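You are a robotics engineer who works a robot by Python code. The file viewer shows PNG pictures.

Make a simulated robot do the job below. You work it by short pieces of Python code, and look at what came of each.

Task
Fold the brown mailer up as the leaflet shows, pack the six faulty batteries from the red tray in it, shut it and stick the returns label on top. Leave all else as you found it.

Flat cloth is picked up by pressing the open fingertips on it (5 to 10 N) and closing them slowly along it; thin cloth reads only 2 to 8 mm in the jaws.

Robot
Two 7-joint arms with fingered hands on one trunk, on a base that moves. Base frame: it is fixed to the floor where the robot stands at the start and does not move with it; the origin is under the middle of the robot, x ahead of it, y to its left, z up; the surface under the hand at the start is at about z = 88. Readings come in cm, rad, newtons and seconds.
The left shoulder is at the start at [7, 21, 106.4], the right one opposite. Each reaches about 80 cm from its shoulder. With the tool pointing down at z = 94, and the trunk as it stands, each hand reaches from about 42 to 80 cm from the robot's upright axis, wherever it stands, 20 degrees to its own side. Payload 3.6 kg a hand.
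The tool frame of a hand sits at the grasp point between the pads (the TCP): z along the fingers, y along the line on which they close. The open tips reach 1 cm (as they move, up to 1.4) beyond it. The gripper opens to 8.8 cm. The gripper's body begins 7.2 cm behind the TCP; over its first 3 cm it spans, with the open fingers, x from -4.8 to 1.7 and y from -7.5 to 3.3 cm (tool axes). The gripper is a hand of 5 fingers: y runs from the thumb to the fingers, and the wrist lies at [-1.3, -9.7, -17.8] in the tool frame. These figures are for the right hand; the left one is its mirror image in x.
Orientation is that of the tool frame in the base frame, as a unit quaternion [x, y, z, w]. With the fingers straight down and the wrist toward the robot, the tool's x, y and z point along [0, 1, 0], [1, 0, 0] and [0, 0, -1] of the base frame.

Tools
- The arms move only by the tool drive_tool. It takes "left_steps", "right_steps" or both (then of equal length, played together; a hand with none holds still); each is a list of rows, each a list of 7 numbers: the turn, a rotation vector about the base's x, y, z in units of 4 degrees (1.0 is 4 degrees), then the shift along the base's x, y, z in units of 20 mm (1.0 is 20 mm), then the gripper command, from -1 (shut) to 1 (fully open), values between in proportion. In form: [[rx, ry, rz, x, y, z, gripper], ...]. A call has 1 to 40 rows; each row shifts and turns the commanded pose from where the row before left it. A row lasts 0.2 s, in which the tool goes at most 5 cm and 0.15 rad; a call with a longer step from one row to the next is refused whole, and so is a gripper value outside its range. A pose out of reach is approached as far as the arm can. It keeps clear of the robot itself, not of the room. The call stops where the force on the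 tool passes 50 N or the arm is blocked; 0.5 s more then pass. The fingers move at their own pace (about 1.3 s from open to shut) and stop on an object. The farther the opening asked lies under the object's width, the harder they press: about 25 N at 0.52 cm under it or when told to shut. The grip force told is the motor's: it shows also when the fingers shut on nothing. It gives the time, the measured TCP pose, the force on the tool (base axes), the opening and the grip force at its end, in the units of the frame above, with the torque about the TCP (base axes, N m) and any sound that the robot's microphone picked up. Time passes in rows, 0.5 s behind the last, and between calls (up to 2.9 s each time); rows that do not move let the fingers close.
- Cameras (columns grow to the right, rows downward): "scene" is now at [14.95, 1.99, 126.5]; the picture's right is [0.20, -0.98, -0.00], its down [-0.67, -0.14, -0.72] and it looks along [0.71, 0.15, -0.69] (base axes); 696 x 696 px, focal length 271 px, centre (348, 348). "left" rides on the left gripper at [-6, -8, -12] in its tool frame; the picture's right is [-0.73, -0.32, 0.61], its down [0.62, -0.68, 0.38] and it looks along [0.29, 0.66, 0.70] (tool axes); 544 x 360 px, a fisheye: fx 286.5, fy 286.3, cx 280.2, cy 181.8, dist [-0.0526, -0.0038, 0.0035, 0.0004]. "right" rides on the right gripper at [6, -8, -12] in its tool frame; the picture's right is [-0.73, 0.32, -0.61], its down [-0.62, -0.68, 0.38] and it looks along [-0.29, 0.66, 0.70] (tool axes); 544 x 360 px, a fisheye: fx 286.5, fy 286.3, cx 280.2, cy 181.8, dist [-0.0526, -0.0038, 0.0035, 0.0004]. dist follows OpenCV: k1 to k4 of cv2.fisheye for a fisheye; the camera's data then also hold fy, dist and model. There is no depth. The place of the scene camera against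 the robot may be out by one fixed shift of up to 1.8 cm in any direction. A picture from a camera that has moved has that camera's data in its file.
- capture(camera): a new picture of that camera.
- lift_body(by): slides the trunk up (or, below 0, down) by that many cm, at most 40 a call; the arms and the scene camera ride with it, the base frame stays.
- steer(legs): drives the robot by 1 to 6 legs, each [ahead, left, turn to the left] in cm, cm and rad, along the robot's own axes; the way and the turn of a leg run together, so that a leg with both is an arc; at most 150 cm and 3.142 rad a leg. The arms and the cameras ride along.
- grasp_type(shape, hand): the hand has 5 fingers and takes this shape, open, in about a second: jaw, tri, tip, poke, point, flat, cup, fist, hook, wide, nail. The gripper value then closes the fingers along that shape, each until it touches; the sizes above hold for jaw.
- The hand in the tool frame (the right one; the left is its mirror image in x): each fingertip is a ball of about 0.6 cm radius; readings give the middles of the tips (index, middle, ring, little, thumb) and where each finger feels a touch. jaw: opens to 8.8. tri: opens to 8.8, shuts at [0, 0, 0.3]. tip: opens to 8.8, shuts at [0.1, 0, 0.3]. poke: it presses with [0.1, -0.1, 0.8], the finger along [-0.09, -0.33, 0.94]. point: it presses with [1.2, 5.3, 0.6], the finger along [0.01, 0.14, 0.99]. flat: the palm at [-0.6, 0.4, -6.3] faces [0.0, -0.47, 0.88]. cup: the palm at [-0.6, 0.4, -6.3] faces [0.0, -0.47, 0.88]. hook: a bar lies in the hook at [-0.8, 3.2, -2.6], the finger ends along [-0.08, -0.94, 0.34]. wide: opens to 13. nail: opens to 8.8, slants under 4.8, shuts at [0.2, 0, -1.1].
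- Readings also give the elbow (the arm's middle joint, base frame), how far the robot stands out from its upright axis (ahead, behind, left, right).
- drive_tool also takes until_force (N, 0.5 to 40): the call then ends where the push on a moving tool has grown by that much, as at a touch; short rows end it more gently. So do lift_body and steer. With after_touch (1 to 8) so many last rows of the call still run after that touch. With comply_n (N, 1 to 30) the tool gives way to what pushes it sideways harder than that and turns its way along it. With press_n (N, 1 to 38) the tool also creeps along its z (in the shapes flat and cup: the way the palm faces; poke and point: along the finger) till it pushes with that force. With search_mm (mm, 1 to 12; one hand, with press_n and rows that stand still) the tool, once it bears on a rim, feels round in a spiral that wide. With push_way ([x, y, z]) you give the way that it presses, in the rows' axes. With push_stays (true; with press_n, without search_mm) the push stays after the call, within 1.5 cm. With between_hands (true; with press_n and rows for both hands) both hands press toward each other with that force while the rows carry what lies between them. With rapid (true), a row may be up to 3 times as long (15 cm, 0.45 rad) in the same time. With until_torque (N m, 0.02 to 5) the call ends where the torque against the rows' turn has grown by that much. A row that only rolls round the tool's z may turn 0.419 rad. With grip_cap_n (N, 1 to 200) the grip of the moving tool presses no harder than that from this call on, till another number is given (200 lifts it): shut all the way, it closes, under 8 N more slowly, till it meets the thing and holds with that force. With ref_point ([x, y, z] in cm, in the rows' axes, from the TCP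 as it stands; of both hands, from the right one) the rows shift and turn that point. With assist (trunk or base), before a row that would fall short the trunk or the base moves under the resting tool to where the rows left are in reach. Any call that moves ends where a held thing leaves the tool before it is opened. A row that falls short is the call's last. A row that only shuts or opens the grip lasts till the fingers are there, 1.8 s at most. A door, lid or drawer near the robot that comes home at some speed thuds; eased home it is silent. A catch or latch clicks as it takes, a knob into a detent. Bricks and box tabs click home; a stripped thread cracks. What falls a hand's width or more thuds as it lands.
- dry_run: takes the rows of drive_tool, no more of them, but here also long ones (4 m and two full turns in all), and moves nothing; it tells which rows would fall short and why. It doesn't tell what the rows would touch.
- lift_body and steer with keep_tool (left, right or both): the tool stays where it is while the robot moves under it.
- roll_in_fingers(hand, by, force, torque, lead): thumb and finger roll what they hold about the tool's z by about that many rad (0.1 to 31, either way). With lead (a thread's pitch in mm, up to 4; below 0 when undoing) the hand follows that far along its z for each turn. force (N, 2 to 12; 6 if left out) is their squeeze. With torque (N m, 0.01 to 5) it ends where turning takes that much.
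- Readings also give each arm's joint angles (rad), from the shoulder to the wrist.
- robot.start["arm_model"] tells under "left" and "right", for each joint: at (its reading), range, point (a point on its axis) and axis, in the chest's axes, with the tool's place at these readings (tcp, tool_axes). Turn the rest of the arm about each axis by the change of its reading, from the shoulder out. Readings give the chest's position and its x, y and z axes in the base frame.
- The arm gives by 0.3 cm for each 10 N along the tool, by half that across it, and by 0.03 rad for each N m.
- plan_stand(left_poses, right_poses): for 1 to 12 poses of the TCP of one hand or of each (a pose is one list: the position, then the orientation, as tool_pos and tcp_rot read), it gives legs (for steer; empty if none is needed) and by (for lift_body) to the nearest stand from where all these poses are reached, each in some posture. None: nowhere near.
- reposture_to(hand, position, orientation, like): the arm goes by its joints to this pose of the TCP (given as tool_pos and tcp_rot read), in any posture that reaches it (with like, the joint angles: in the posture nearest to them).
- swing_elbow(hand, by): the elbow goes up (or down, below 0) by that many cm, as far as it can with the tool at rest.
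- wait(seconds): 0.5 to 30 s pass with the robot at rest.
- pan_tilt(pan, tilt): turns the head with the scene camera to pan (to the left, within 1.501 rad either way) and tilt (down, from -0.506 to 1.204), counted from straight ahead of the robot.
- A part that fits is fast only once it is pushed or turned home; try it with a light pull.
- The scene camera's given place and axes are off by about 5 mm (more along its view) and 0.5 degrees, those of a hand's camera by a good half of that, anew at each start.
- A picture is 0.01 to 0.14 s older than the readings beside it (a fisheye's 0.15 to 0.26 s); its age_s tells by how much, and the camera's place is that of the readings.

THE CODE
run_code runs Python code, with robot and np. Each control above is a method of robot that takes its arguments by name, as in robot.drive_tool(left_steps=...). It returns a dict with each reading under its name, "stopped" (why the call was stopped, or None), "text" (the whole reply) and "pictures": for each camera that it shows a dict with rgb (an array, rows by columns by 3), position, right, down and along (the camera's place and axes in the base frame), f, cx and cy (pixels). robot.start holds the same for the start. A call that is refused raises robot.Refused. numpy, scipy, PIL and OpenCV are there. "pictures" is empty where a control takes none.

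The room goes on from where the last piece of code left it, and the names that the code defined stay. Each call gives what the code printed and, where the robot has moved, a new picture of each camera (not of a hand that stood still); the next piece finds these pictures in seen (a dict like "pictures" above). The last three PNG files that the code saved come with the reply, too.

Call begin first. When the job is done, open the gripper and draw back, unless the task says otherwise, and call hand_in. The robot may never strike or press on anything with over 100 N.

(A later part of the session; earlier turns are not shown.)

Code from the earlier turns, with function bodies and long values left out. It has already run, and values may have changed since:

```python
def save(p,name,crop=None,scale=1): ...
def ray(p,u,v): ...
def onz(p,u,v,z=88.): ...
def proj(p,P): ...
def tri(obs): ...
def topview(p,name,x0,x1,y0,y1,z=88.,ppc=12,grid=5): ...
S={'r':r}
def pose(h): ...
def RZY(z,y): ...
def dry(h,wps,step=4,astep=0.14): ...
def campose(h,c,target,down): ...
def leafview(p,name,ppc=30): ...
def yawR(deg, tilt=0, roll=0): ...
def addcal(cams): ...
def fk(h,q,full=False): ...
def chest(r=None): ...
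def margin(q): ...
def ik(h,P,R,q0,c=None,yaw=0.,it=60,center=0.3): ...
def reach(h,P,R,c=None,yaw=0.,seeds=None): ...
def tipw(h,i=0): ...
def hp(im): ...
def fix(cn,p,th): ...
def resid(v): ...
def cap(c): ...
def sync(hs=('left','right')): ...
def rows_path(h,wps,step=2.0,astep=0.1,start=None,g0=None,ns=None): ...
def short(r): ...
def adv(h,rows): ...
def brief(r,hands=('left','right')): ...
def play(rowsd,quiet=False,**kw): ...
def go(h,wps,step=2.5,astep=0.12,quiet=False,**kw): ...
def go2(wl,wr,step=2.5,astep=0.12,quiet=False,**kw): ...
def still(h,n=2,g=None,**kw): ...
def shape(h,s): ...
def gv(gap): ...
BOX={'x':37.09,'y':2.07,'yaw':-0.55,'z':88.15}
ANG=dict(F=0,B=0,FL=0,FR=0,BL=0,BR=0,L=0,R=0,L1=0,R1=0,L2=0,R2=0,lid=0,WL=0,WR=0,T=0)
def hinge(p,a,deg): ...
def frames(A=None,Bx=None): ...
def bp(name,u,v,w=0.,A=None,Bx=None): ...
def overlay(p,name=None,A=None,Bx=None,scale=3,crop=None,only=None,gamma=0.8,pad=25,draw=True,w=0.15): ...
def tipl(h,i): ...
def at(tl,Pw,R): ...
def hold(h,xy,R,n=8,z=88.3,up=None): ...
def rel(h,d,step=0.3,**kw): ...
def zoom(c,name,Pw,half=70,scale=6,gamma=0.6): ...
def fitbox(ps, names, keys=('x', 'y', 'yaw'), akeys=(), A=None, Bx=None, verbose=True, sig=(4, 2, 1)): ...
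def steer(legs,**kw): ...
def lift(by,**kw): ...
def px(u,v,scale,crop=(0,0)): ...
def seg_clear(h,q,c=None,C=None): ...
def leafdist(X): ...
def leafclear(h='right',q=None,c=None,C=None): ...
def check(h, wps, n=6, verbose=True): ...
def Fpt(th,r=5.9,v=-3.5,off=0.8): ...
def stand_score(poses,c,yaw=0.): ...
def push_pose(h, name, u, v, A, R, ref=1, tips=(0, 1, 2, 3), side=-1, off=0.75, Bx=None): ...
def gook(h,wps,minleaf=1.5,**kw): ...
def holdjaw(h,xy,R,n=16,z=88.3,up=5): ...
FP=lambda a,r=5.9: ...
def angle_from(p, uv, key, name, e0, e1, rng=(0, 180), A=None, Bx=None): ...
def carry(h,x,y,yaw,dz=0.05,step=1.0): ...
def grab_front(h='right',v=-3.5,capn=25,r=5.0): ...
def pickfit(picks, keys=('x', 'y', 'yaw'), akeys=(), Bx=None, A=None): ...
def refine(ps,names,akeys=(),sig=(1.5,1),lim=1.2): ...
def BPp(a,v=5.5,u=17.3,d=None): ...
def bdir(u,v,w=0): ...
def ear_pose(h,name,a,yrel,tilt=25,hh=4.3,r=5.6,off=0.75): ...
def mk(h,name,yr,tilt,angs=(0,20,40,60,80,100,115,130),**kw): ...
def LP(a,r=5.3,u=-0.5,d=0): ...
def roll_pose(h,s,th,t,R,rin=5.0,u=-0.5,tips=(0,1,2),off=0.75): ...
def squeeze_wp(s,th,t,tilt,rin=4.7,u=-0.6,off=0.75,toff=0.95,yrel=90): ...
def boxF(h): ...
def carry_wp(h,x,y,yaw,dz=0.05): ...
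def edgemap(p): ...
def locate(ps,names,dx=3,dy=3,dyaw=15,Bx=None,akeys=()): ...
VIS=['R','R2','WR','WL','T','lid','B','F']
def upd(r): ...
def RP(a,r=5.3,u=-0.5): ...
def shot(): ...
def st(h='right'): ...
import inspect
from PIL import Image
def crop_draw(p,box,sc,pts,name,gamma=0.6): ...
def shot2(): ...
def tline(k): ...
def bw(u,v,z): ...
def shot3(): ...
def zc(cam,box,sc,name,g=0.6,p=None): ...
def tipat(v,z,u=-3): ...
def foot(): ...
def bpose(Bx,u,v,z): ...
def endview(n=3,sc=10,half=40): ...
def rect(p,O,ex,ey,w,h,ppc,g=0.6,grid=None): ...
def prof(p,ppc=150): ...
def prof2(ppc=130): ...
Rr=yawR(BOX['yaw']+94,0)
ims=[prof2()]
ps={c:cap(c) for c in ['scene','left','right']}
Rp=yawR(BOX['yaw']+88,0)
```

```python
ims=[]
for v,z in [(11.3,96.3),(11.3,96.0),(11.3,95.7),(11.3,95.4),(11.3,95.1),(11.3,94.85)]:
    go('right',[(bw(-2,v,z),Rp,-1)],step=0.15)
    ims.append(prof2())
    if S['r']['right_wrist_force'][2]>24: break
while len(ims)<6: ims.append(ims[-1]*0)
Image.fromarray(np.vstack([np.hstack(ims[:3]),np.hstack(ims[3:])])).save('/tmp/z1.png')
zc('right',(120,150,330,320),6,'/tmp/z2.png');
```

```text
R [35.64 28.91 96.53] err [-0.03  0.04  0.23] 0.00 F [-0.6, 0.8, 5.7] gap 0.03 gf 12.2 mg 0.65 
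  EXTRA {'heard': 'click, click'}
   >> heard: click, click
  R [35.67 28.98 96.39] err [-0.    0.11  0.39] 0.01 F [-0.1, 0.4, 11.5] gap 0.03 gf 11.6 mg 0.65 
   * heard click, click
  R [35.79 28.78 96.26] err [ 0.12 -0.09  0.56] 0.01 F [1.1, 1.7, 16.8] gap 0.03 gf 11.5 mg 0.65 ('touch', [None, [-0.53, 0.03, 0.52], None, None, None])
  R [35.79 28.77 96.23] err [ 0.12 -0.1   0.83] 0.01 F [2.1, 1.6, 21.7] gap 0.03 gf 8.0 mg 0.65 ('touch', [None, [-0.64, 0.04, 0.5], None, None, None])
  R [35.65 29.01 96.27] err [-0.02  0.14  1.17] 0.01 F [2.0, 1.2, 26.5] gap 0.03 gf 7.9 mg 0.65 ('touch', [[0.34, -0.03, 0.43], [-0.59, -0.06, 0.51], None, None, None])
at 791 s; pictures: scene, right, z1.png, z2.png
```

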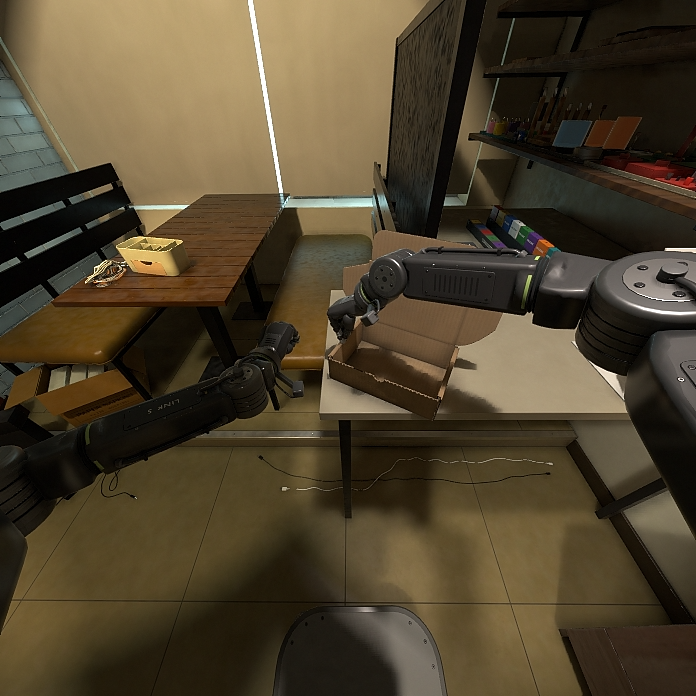

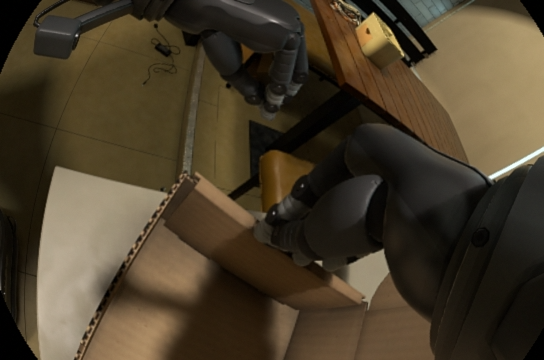

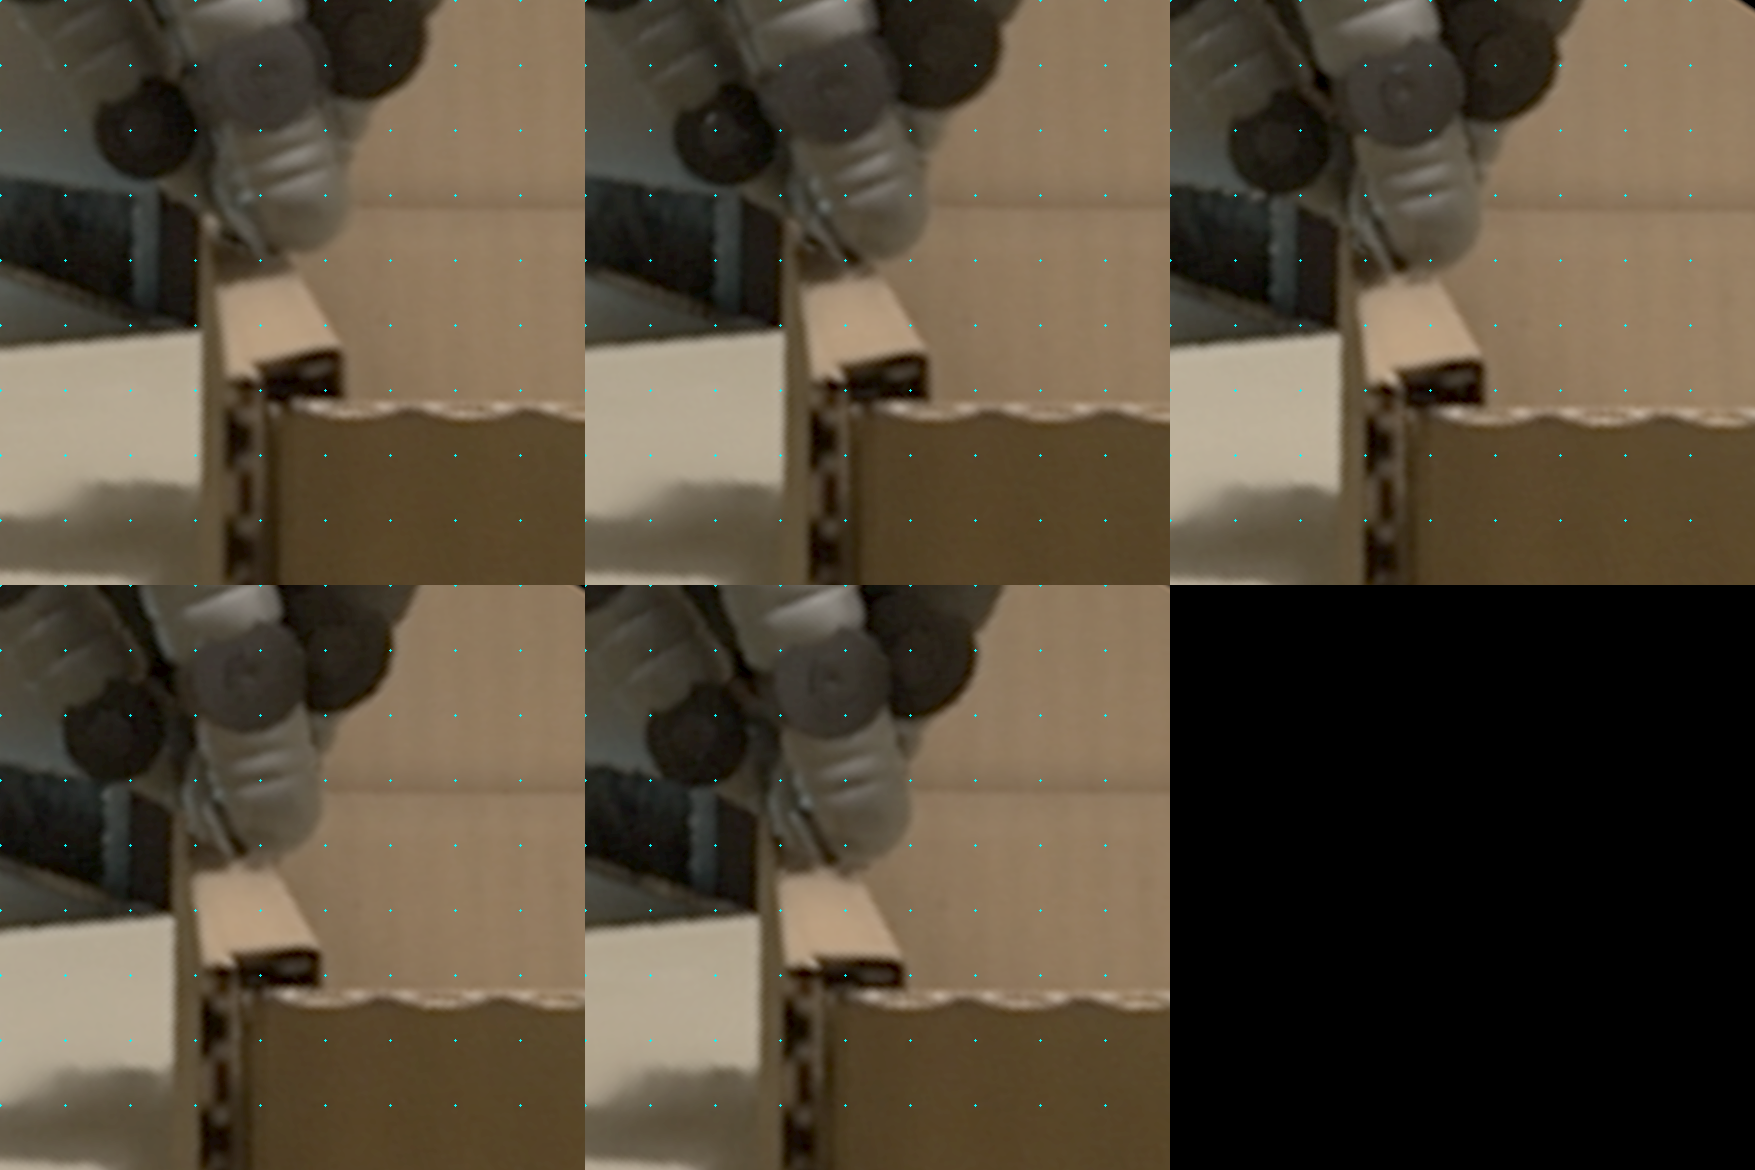

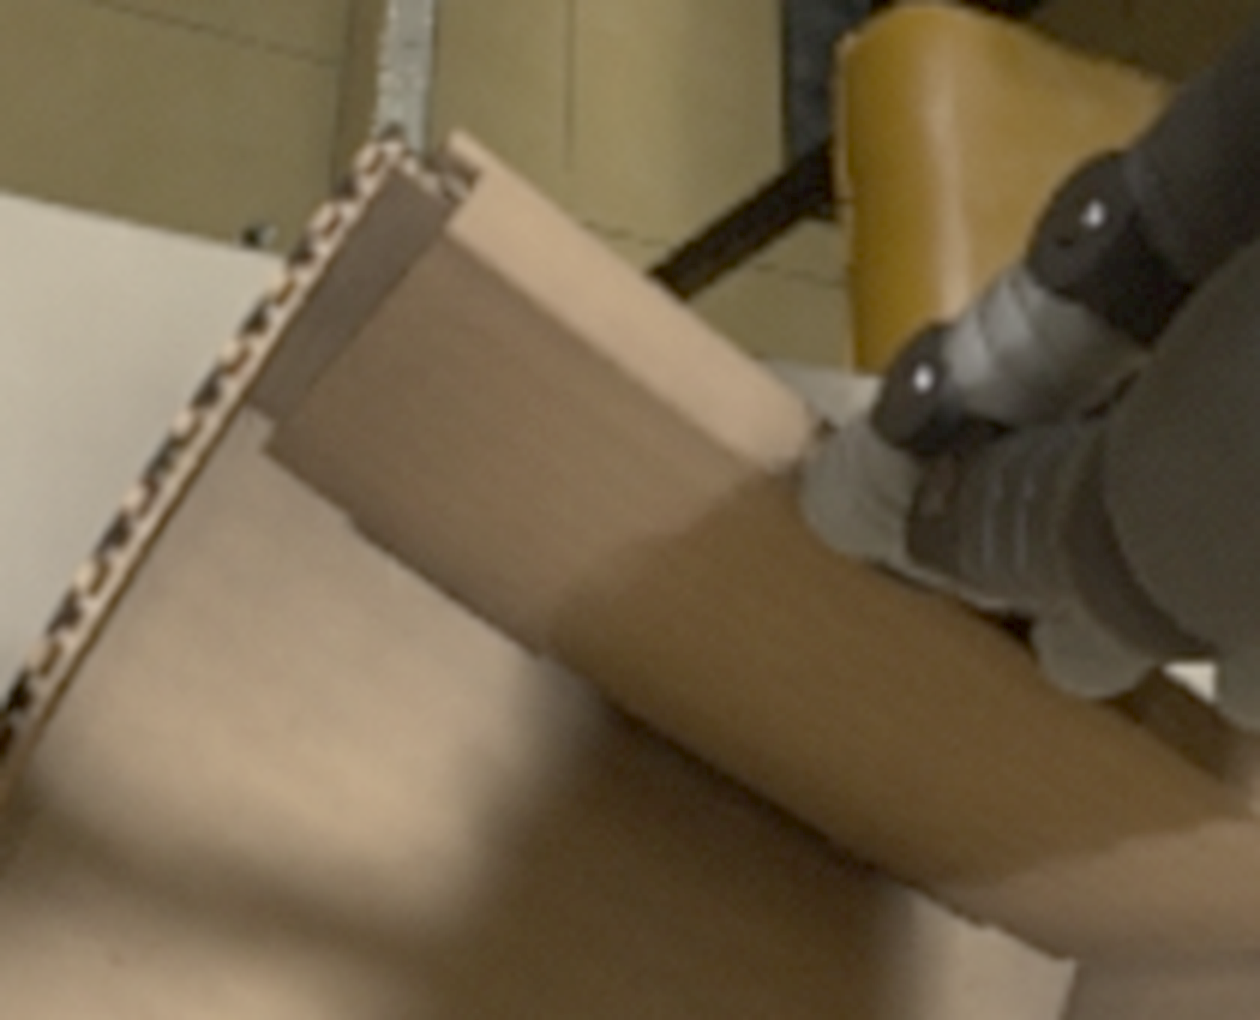

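```python
upd(robot.wait(seconds=8))
ims=[prof2()]
for z in (95.7,96.3,97.3):
    go('right',[(bw(-2,11.3,z),Rp,-1)],step=0.12)
    ims.append(prof2())
upd(robot.wait(seconds=5)); ims.append(prof2()); ims.append(ims[-1]*0)
Image.fromarray(np.vstack([np.hstack(ims[:3]),np.hstack(ims[3:])])).save('/tmp/z1.png')
```

```text
R [35.71 28.99 96.14] err [0.04 0.12 0.44] 0.01 F [-3.1, -0.6, 12.8] gap 0.03 gf 11.9 mg 0.65 
  R [35.7  28.77 96.21] err [ 0.03 -0.1  -0.09] 0.01 F [-1.1, -0.1, 1.7] gap 0.03 gf 11.9 mg 0.65 
  R [35.63 28.78 97.13] err [-0.04 -0.09 -0.17] 0.01 F [-0.1, 0.1, 0.2] gap 0.03 gf 11.9 mg 0.66
at 811 s; pictures: scene, right, z1.png
```

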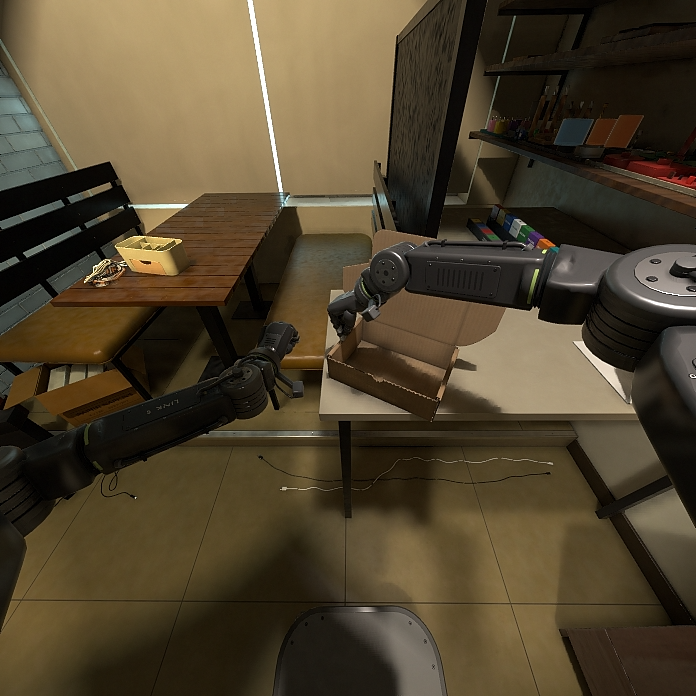

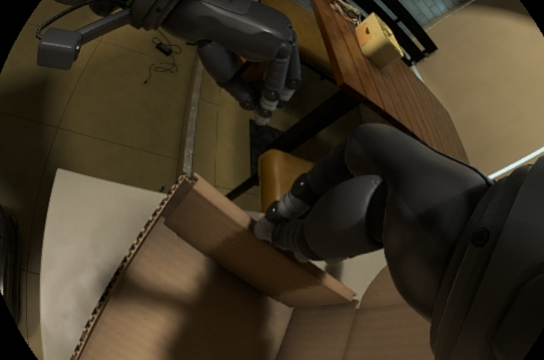

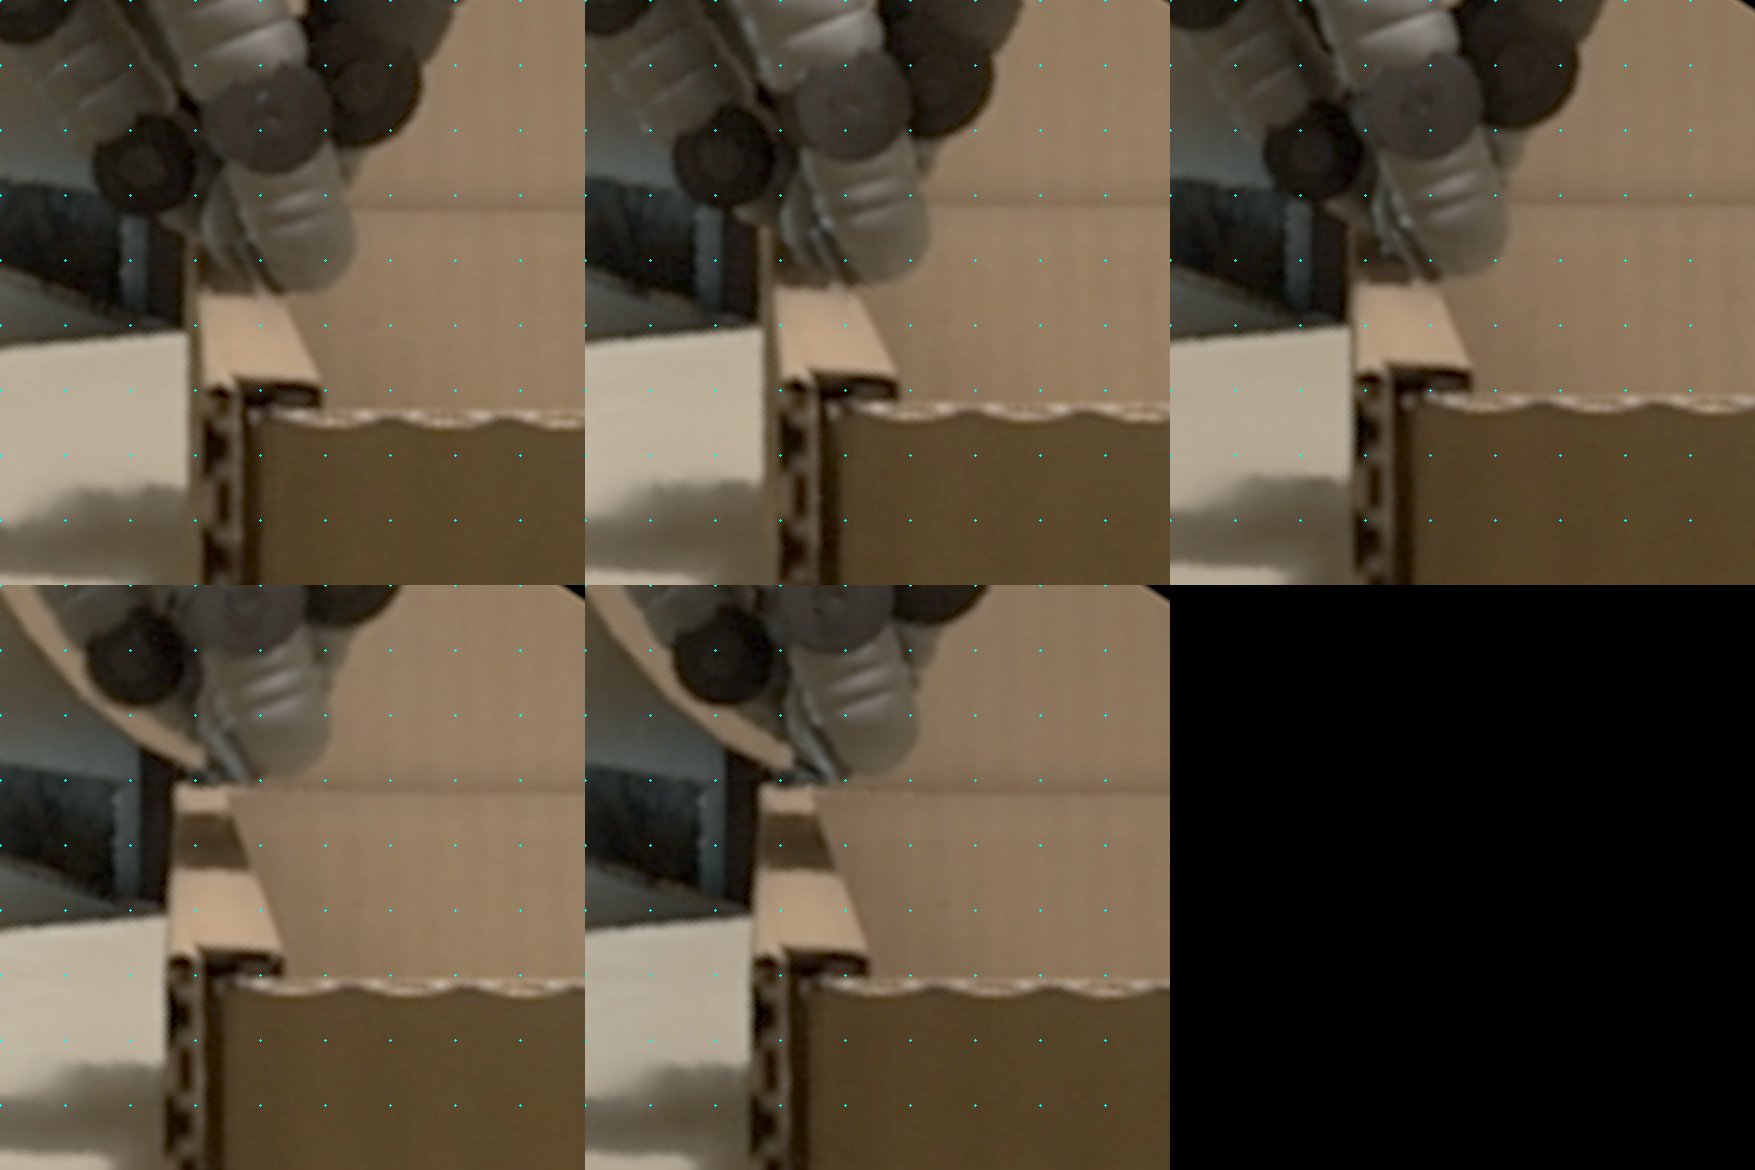

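```python
ANG.update(L=89,L1=92,L2=88,R=89,R1=70,R2=110)
for tilt in (45,55,62):
  for yrel in (10,20,30):
    R=yawR(BOX['yaw']+yrel,tilt); C=bw(-17.5,-11.3,98.5); P=C-R.apply([-6,-8,-12])
    d=P-bw(0,0,P[2])
    print(tilt,yrel,np.round([d@bdir(1,0,0),d@bdir(0,1,0),P[2]],1),[stand_score({'left':[(P,R)],'right':[(bw(1,-11.4,96),Rp)]},[cx,cy,115]) for cx,cy in [(-25,26),(-32,20),(-36,15)]])
```

```text
45 10 [-4.6 -2.9 95.7] [[0.12, 0.54, 24], [0.32, 0.53, 25], [0.51, 0.51, 25]]
45 20 [-6.3 -0.8 95.7] [[0.09, 0.54, 24], [0.12, 0.53, 25], [0.29, 0.51, 25]]
45 30 [-8.3  1.  95.7] [[-0.12, 0.54, 24], [-0.02, 0.53, 25], [0.08, 0.51, 25]]
55 10 [-4.3 -2.9 98.2] [[0.26, 0.54, 24], [0.35, 0.53, 25], [0.51, 0.51, 25]]
55 20 [-6.  -0.7 98.2] [[0.3, 0.54, 24], [0.23, 0.53, 25], [0.31, 0.51, 25]]
55 30 [-8.   1.1 98.2] [[0.3, 0.54, 24], [0.24, 0.53, 25], [0.19, 0.51, 25]]
62 10 [-4.4 -2.9 99.9] [[0.33, 0.54, 24], [0.37, 0.53, 25], [0.51, 0.51, 25]]
62 20 [-6.1 -0.8 99.9] [[0.36, 0.54, 24], [0.3, 0.53, 25], [0.33, 0.51, 25]]
62 30 [-8.1  1.1 99.9] [[0.36, 0.54, 24], [0.32, 0.53, 25], [0.27, 0.51, 25]]
at 811 s; pictures: none, as the robot has not moved
```

```python
gook('right',[(bw(-2,11,100),Rp,-1),(bw(-1,-11.4,100),Rp,-1),(bw(1,-11.3,97.6),Rp,-1)],step=2.5)
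Rv=yawR(BOX['yaw']+14,62); C=bw(-17.5,-11.3,98.3); Pv=C-Rv.apply([-6,-8,-12])
gook('left',[(bw(-7,20,103),yawR(BOX['yaw']+14,55),-1),(bw(-7,1,103),Rv,-1),(Pv,Rv,-1)],step=2.5)
def prof3(ppc=130):
    acc=np.mean([cap('left')['rgb'].astype(float) for _ in range(2)],0)
    p=dict(cap('left')); p['rgb']=acc.astype(np.uint8)
    return rect(p,bw(-6.85,-9,98.5),-np.array(bdir(0,1,0)),[0,0,-1],4.5,4.5,ppc,grid=0.5)
Image.fromarray(prof3(200)).save('/tmp/z1.png')
```

```text
R [27.49  7.55 97.43] err [-0.13  0.01 -0.17] 0.01 F [-0.2, 0.2, -0.5] gap 0.03 gf 11.9 mg 0.58 
  L [26.74 18.47 99.46] err [ 0.03 -0.11 -0.27] 0.01 F [-0.3, 0.3, -0.7] gap 0.0 gf 8.3 mg 0.25
at 822 s; pictures: scene, right, left, z1.png
```

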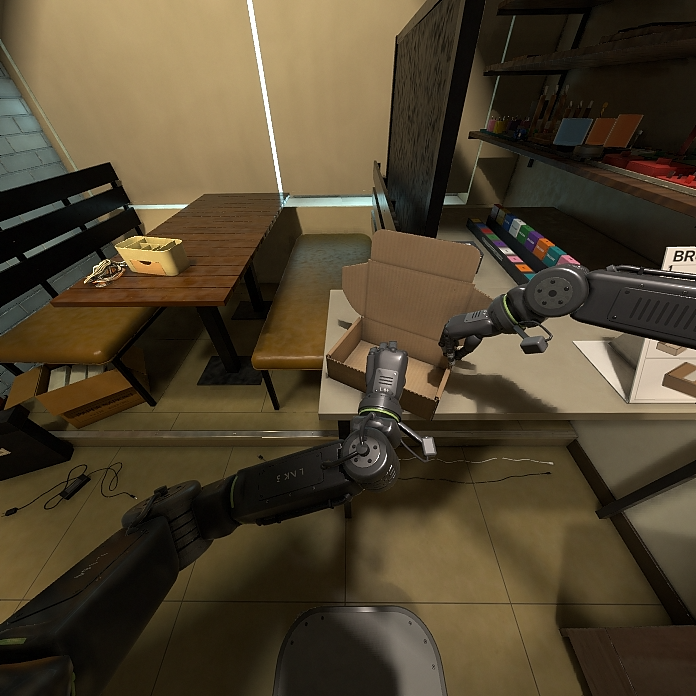

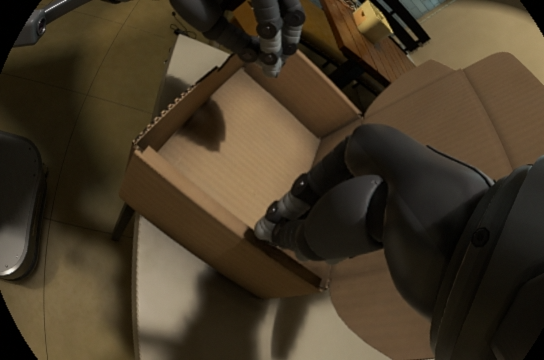

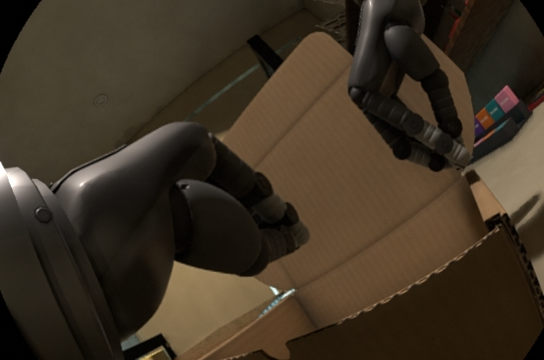

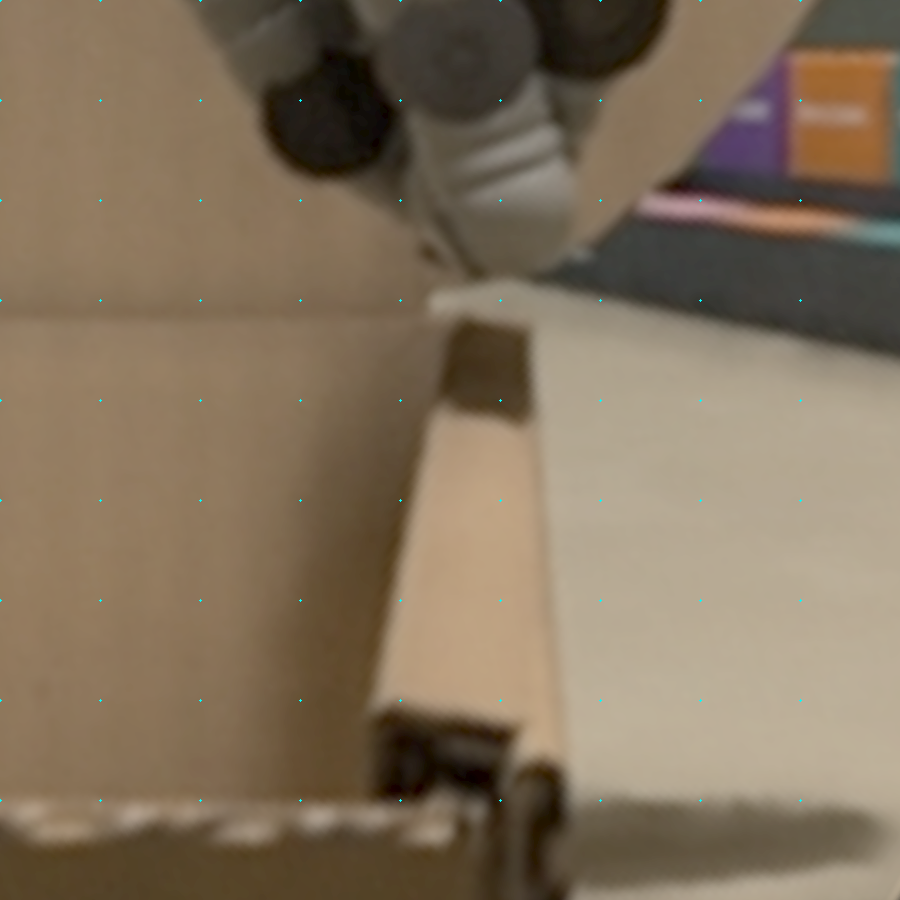

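```python
ims=[]
go('right',[(bw(0.5,-10.9,96.9),Rp,-1)],step=0.3,quiet=True)
for v,z in [(-10.9,96.3),(-10.9,95.95),(-10.9,95.6),(-10.9,95.3),(-10.9,95.0),(-10.9,94.8)]:
    go('right',[(bw(0.5,v,z),Rp,-1)],step=0.15)
    ims.append(prof3())
    if S['r']['right_wrist_force'][2]>22: break
while len(ims)<6: ims.append(ims[-1]*0)
Image.fromarray(np.vstack([np.hstack(ims[:3]),np.hstack(ims[3:])])).save('/tmp/z1.png')
```

```text
EXTRA {'heard': 'click, click'}
   >> heard: click, click
  R [27.43  8.01 96.35] err [ 0.06 -0.12  0.05] 0.01 F [-0.5, -0.3, 4.2] gap 0.03 gf 11.4 mg 0.58 
   * heard click, click
  R [27.4   8.27 96.41] err [0.03 0.14 0.46] 0.01 F [-1.1, -0.7, 13.1] gap 0.03 gf 11.7 mg 0.58 
  R [27.48  8.12 95.63] err [ 0.11 -0.01  0.03] 0.01 F [1.6, 0.1, 9.1] gap 0.03 gf 5.7 mg 0.57 ('touch', [None, None, [-2.43, -0.69, 0.37], None, None])
  R [27.42  8.1  95.05] err [ 0.05 -0.03 -0.25] 0.01 F [-0.7, 0.5, 0.0] gap 0.03 gf 12.0 mg 0.57 
  R [27.52  8.28 94.89] err [ 0.15  0.15 -0.11] 0.01 F [0.3, -0.5, -0.3] gap 0.03 gf 11.8 mg 0.57 
  R [27.41  8.02 94.59] err [ 0.04 -0.11 -0.21] 0.01 F [-0.9, -0.3, 0.6] gap 0.03 gf 11.6 mg 0.57
at 835 s; pictures: scene, right, z1.png
```

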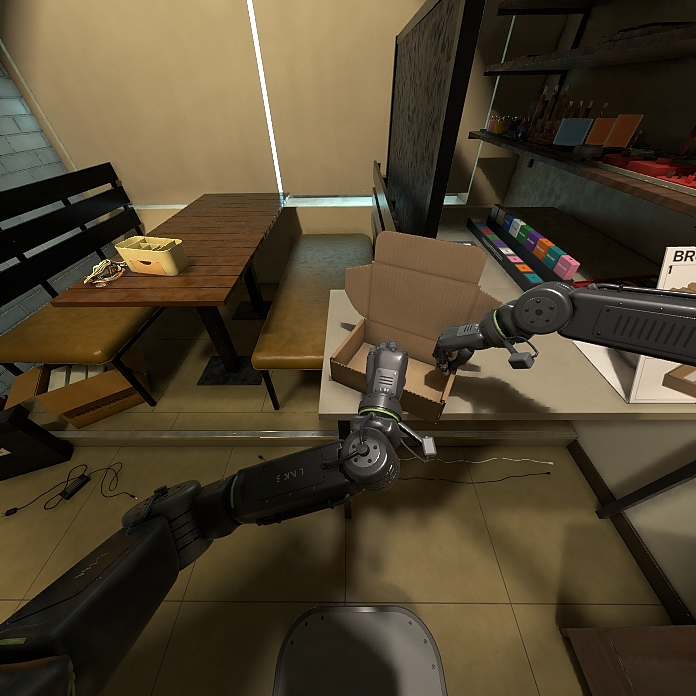

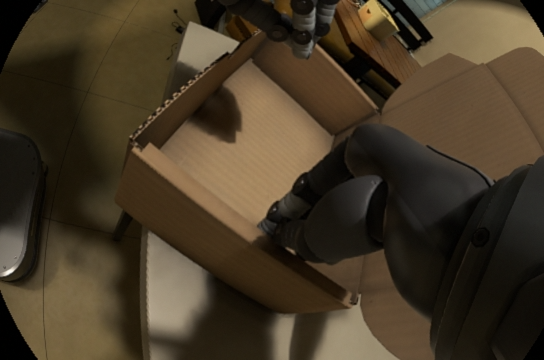

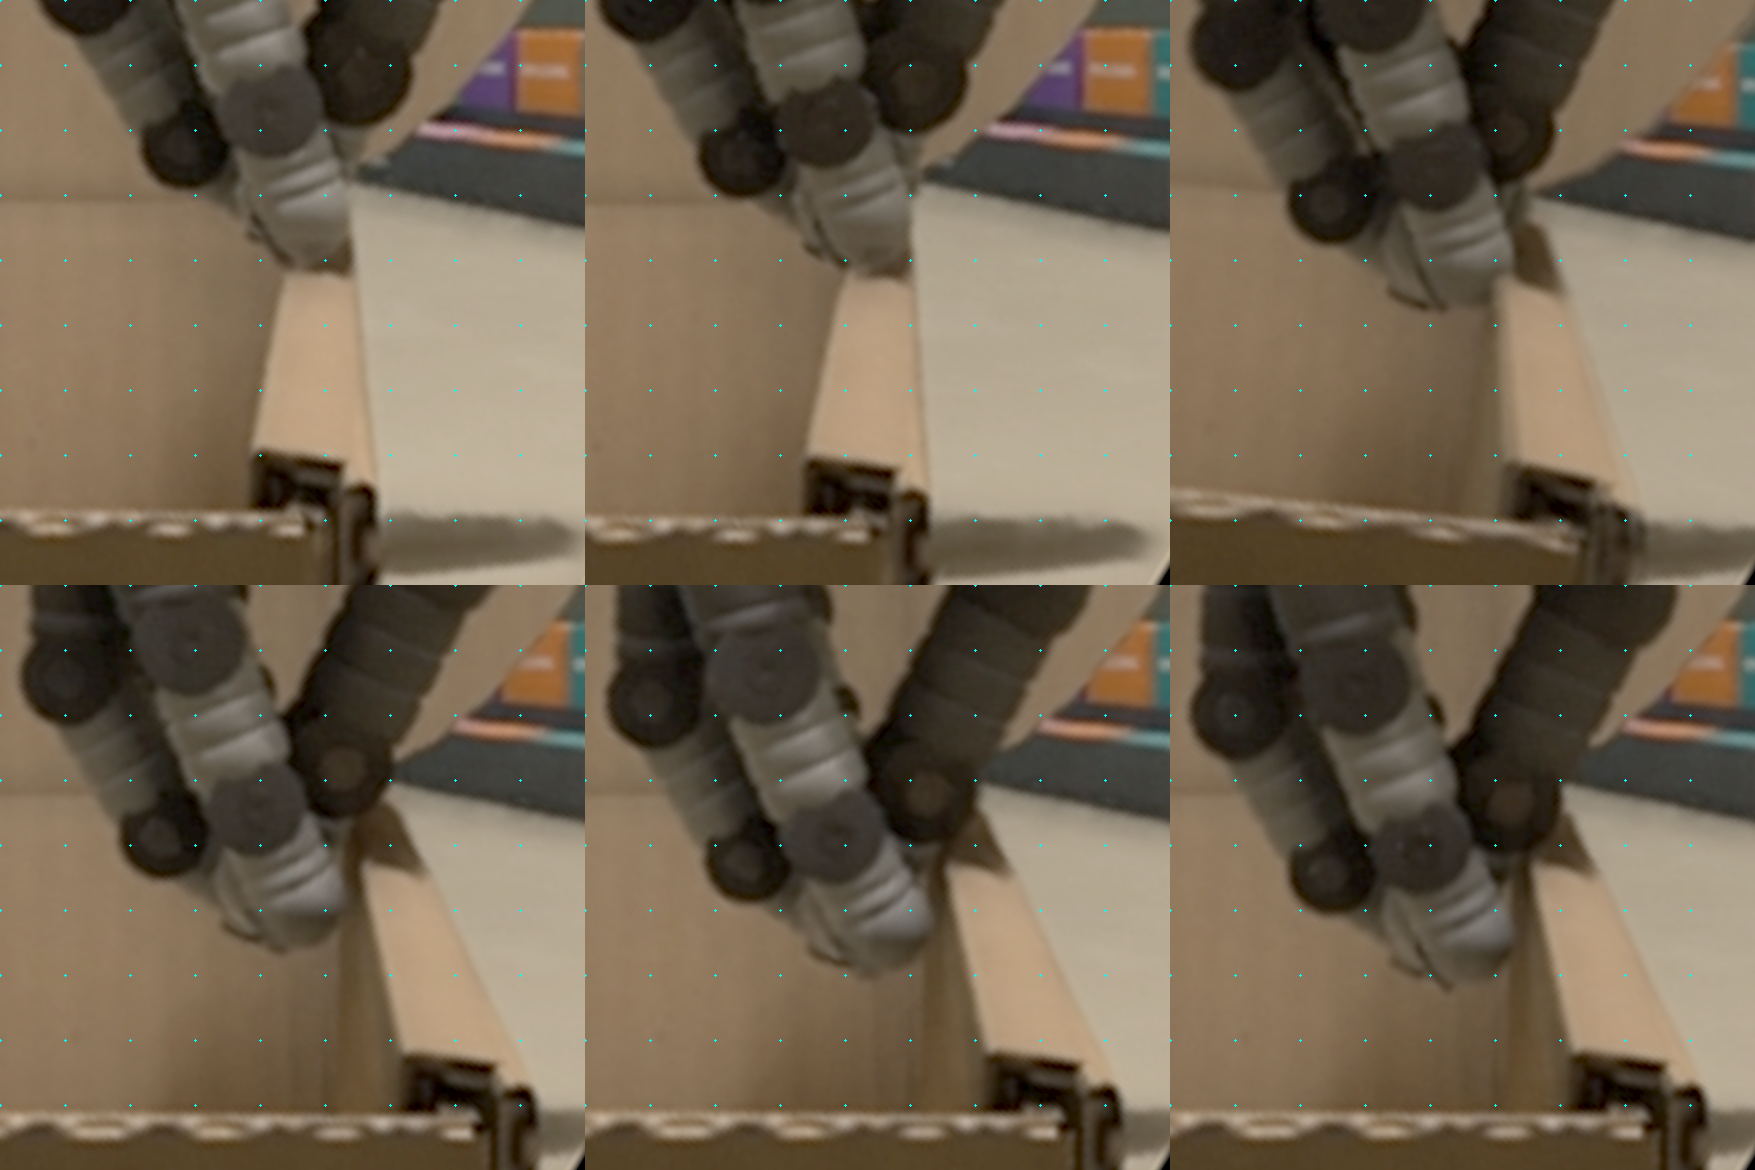

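```python
go('right',[(bw(0.5,-10.6,94.8),Rp,-1),(bw(0.5,-10.6,101),Rp,-1)],step=1,quiet=True)
gook('right',[(np.array([20,-4,104.]),yawR(40,0),-1)],step=2.5)
ANG.update(R=89,R1=82,R2=98)
gook('left',[(bw(-8,1,104),yawR(BOX['yaw']+10,30),-1),(bw(-7.6,1,100.5),yawR(BOX['yaw']+0,0),gv(3.5))],step=2)
ps={c:cap(c) for c in ['scene','left','right']}
VIS=['R','WR','WL','T','lid','B','F','L','R2','L2']
locate([ps['scene'],ps['right'],ps['left']],VIS,dx=2,dy=2,dyaw=5)
overlay(ps['left'],'/tmp/z1.png',scale=3)
overlay(ps['scene'],'/tmp/z3.png',scale=5)
```

```text
R [ 19.91  -4.07 103.64] err [-0.09 -0.07 -0.36] 0.01 F [-0.2, 0.8, 0.6] gap 0.03 gf 11.3 mg 0.36 
NOT RUN left [(0.0, 46.3, 8.8), (0.0, 47.9, 6.8)]
Traceback (most recent call last):
  File "code124", line 5, in <module>
    gook('left',[(bw(-8,1,104),yawR(BOX['yaw']+10,30),-1),(bw(-7.6,1,100.5),yawR(BOX['yaw']+0,0),gv(3.5))],step=2)
    ~~~~^^^^^^^^^^^^^^^^^^^^^^^^^^^^^^^^^^^^^^^^^^^^^^^^^^^^^^^^^^^^^^^^^^^^^^^^^^^^^^^^^^^^^^^^^^^^^^^^^^^^^^^^^^
  File "code29", line 11, in gook
    print('NOT RUN',h,o);raise RuntimeError('path check failed')
                         ^^^^^^^^^^^^^^^^^^^^^^^^^^^^^^^^^^^^^^^
RuntimeError: path check failed
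at 841 s; pictures: scene, right
```

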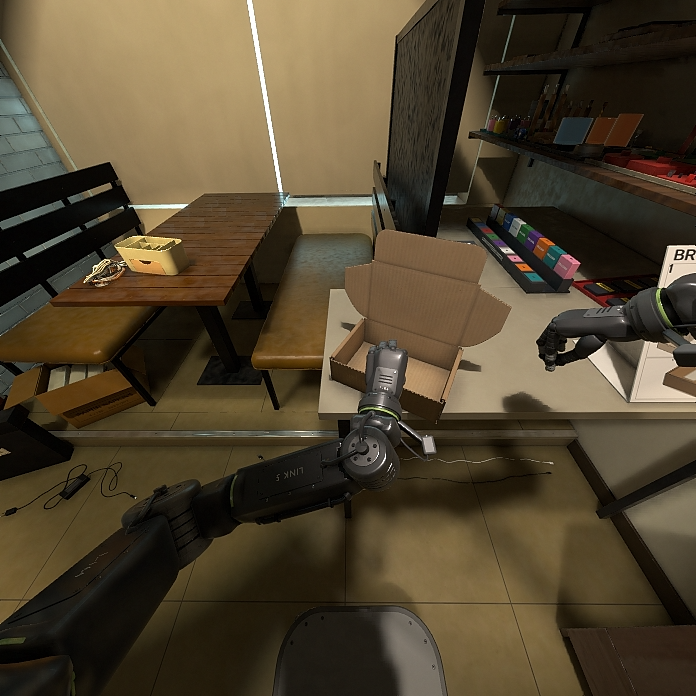

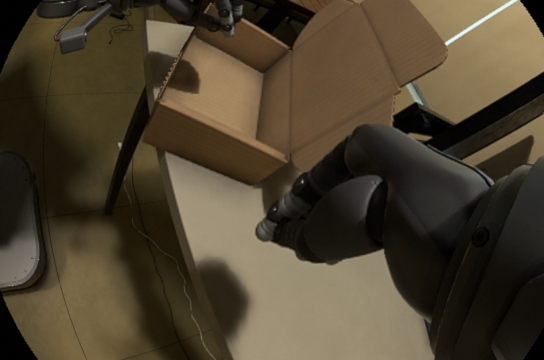

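```python
print(tline('left_joint'),tline('left_elbow'))
print([ (j['range']) for j in robot.start['arm_model']['left']['joints']] if 'joints' in robot.start['arm_model']['left'] else robot.start['arm_model']['left'])
w=[(bw(-7,1,104),Rv),(bw(-7,14,104),yawR(BOX['yaw']+5,55)),(bw(-6,14,104),yawR(BOX['yaw']-10,20)),(bw(-7.6,1,100.5),yawR(BOX['yaw'],0))]
check('left',w)
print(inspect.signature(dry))
```

```text
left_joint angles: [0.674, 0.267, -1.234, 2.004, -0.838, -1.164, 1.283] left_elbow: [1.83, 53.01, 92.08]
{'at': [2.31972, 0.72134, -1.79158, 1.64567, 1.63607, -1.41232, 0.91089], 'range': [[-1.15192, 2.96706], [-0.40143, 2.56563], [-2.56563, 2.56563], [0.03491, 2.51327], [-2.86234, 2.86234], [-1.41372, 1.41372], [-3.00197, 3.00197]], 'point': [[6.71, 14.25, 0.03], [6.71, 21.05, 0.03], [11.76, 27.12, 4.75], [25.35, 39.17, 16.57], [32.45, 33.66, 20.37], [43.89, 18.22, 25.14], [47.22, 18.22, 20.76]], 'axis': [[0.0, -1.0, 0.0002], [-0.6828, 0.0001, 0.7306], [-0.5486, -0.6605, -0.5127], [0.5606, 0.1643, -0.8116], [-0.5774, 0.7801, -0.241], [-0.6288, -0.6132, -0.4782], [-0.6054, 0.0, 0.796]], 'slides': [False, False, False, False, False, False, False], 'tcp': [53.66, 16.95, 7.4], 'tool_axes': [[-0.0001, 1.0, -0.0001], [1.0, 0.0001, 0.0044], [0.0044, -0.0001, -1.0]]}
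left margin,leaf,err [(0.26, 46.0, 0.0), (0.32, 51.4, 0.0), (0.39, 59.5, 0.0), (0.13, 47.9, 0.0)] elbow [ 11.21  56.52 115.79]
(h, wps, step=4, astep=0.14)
at 841 s; pictures: none, as the robot has not moved
```

```python
w=[(bw(-7,1,104),Rv,-1),(bw(-7,14,105),yawR(BOX['yaw']+5,55),-1),(np.array([22,50,108.]),yawR(-35,30),-1)]
gook('left',w,step=3)
print(tline('left_joint'),tline('left_elbow'))
Rn=yawR(-35,0)
q=S['r']['left_joint angles']
if q[4]<0.5:
    upd(robot.reposture_to(hand='left',position=[24,50,106],orientation=list(Rn.as_quat()),like=[1.8,0.9,-1.85,1.6,2.1,-0.85,-0.65])); sync(['left'])
    print(tline('left_joint'),tline('left_elbow'),pose('left')[0])
```

```text
L [ 22.21  49.93 107.69] err [ 0.21 -0.07 -0.31] 0.01 F [0.0, -0.1, -0.3] gap 0.0 gf 7.8 mg 0.23 
left_joint angles: [1.234, 1.569, -1.11, 2.285, 1.435, -0.504, 0.237] left_elbow: [-15.2, 77.84, 115.44]
at 846 s; pictures: scene, left
```

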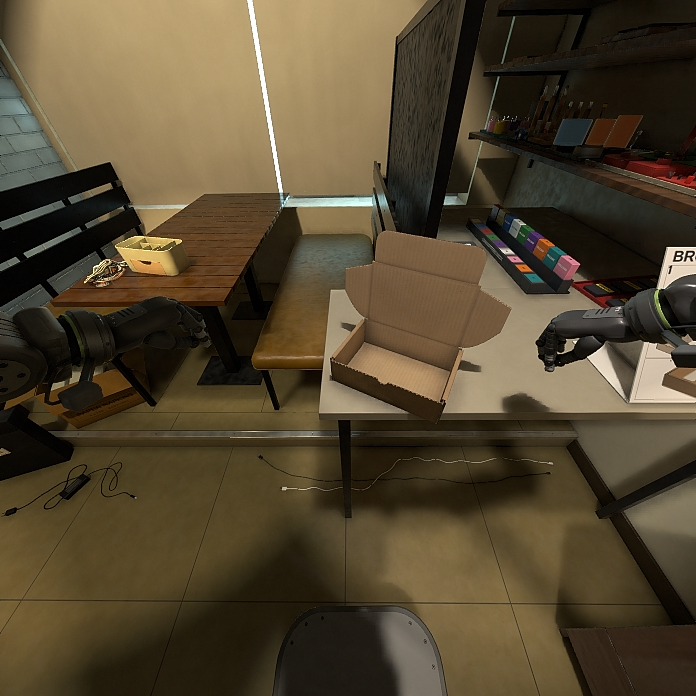

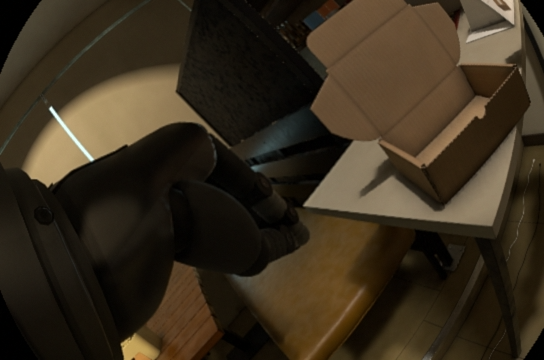

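```python
print(tline('right_elbow'),tline('stands out'))
steer([[-5,-12,0]]); sync(['left','right'])
print(tline('right_elbow'),pose('right')[0],pose('left')[0])
ps={c:cap(c) for c in ['scene','left','right']}
VIS=['R','WR','WL','T','lid','B','F','L','R2','L2']
locate([ps['scene'],ps['right'],ps['left']],VIS,dx=2,dy=2,dyaw=5)
gook('left',[(bw(-9,8,104),yawR(BOX['yaw']-5,10),-1),(bw(-7.6,1,100),yawR(BOX['yaw']+0,0),gv(3.5))],step=2.5)
ps={c:cap(c) for c in ['scene','left','right']}
locate([ps['scene'],ps['right'],ps['left']],VIS,dx=1,dy=1,dyaw=3)
overlay(ps['left'],'/tmp/z1.png',scale=3)
overlay(ps['scene'],'/tmp/z3.png',scale=5)
```

```text
right_elbow: [-12.37, -24.73, 117.4] stands out: [50.5, 26.7, 58.3, 57.9]
steer None [-29.99, 14.06, 0.005] [-29.95, 13.98, 115.08]
right_elbow: [-17.64, -37.16, 117.55] [ 14.92 -16.06 103.77] [ 17.06  37.97 107.95]
grid (np.float32(1.4331236), {'x': 31.090000000000003, 'y': 17.47, 'yaw': -28.74})
fit {'x': 31.25, 'y': 17.54, 'yaw': -28.78} {} 2.507
  L [25.04 22.31 99.91] err [-0.03  0.23 -0.09] 0.01 F [0.2, 0.3, 1.2] gap 3.54 gf 0.0 mg 0.18 
grid (np.float32(1.056517), {'x': 31.25, 'y': 17.54, 'yaw': -28.78})
fit {'x': 31.22, 'y': 17.55, 'yaw': -28.86} {} 2.271
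/tmp/z1.png crop (0, 0, 544, 360) scale 3
/tmp/z3.png crop (252, 197, 463, 428) scale 5
at 854 s; pictures: scene, right, left, z1.png, z3.png
```

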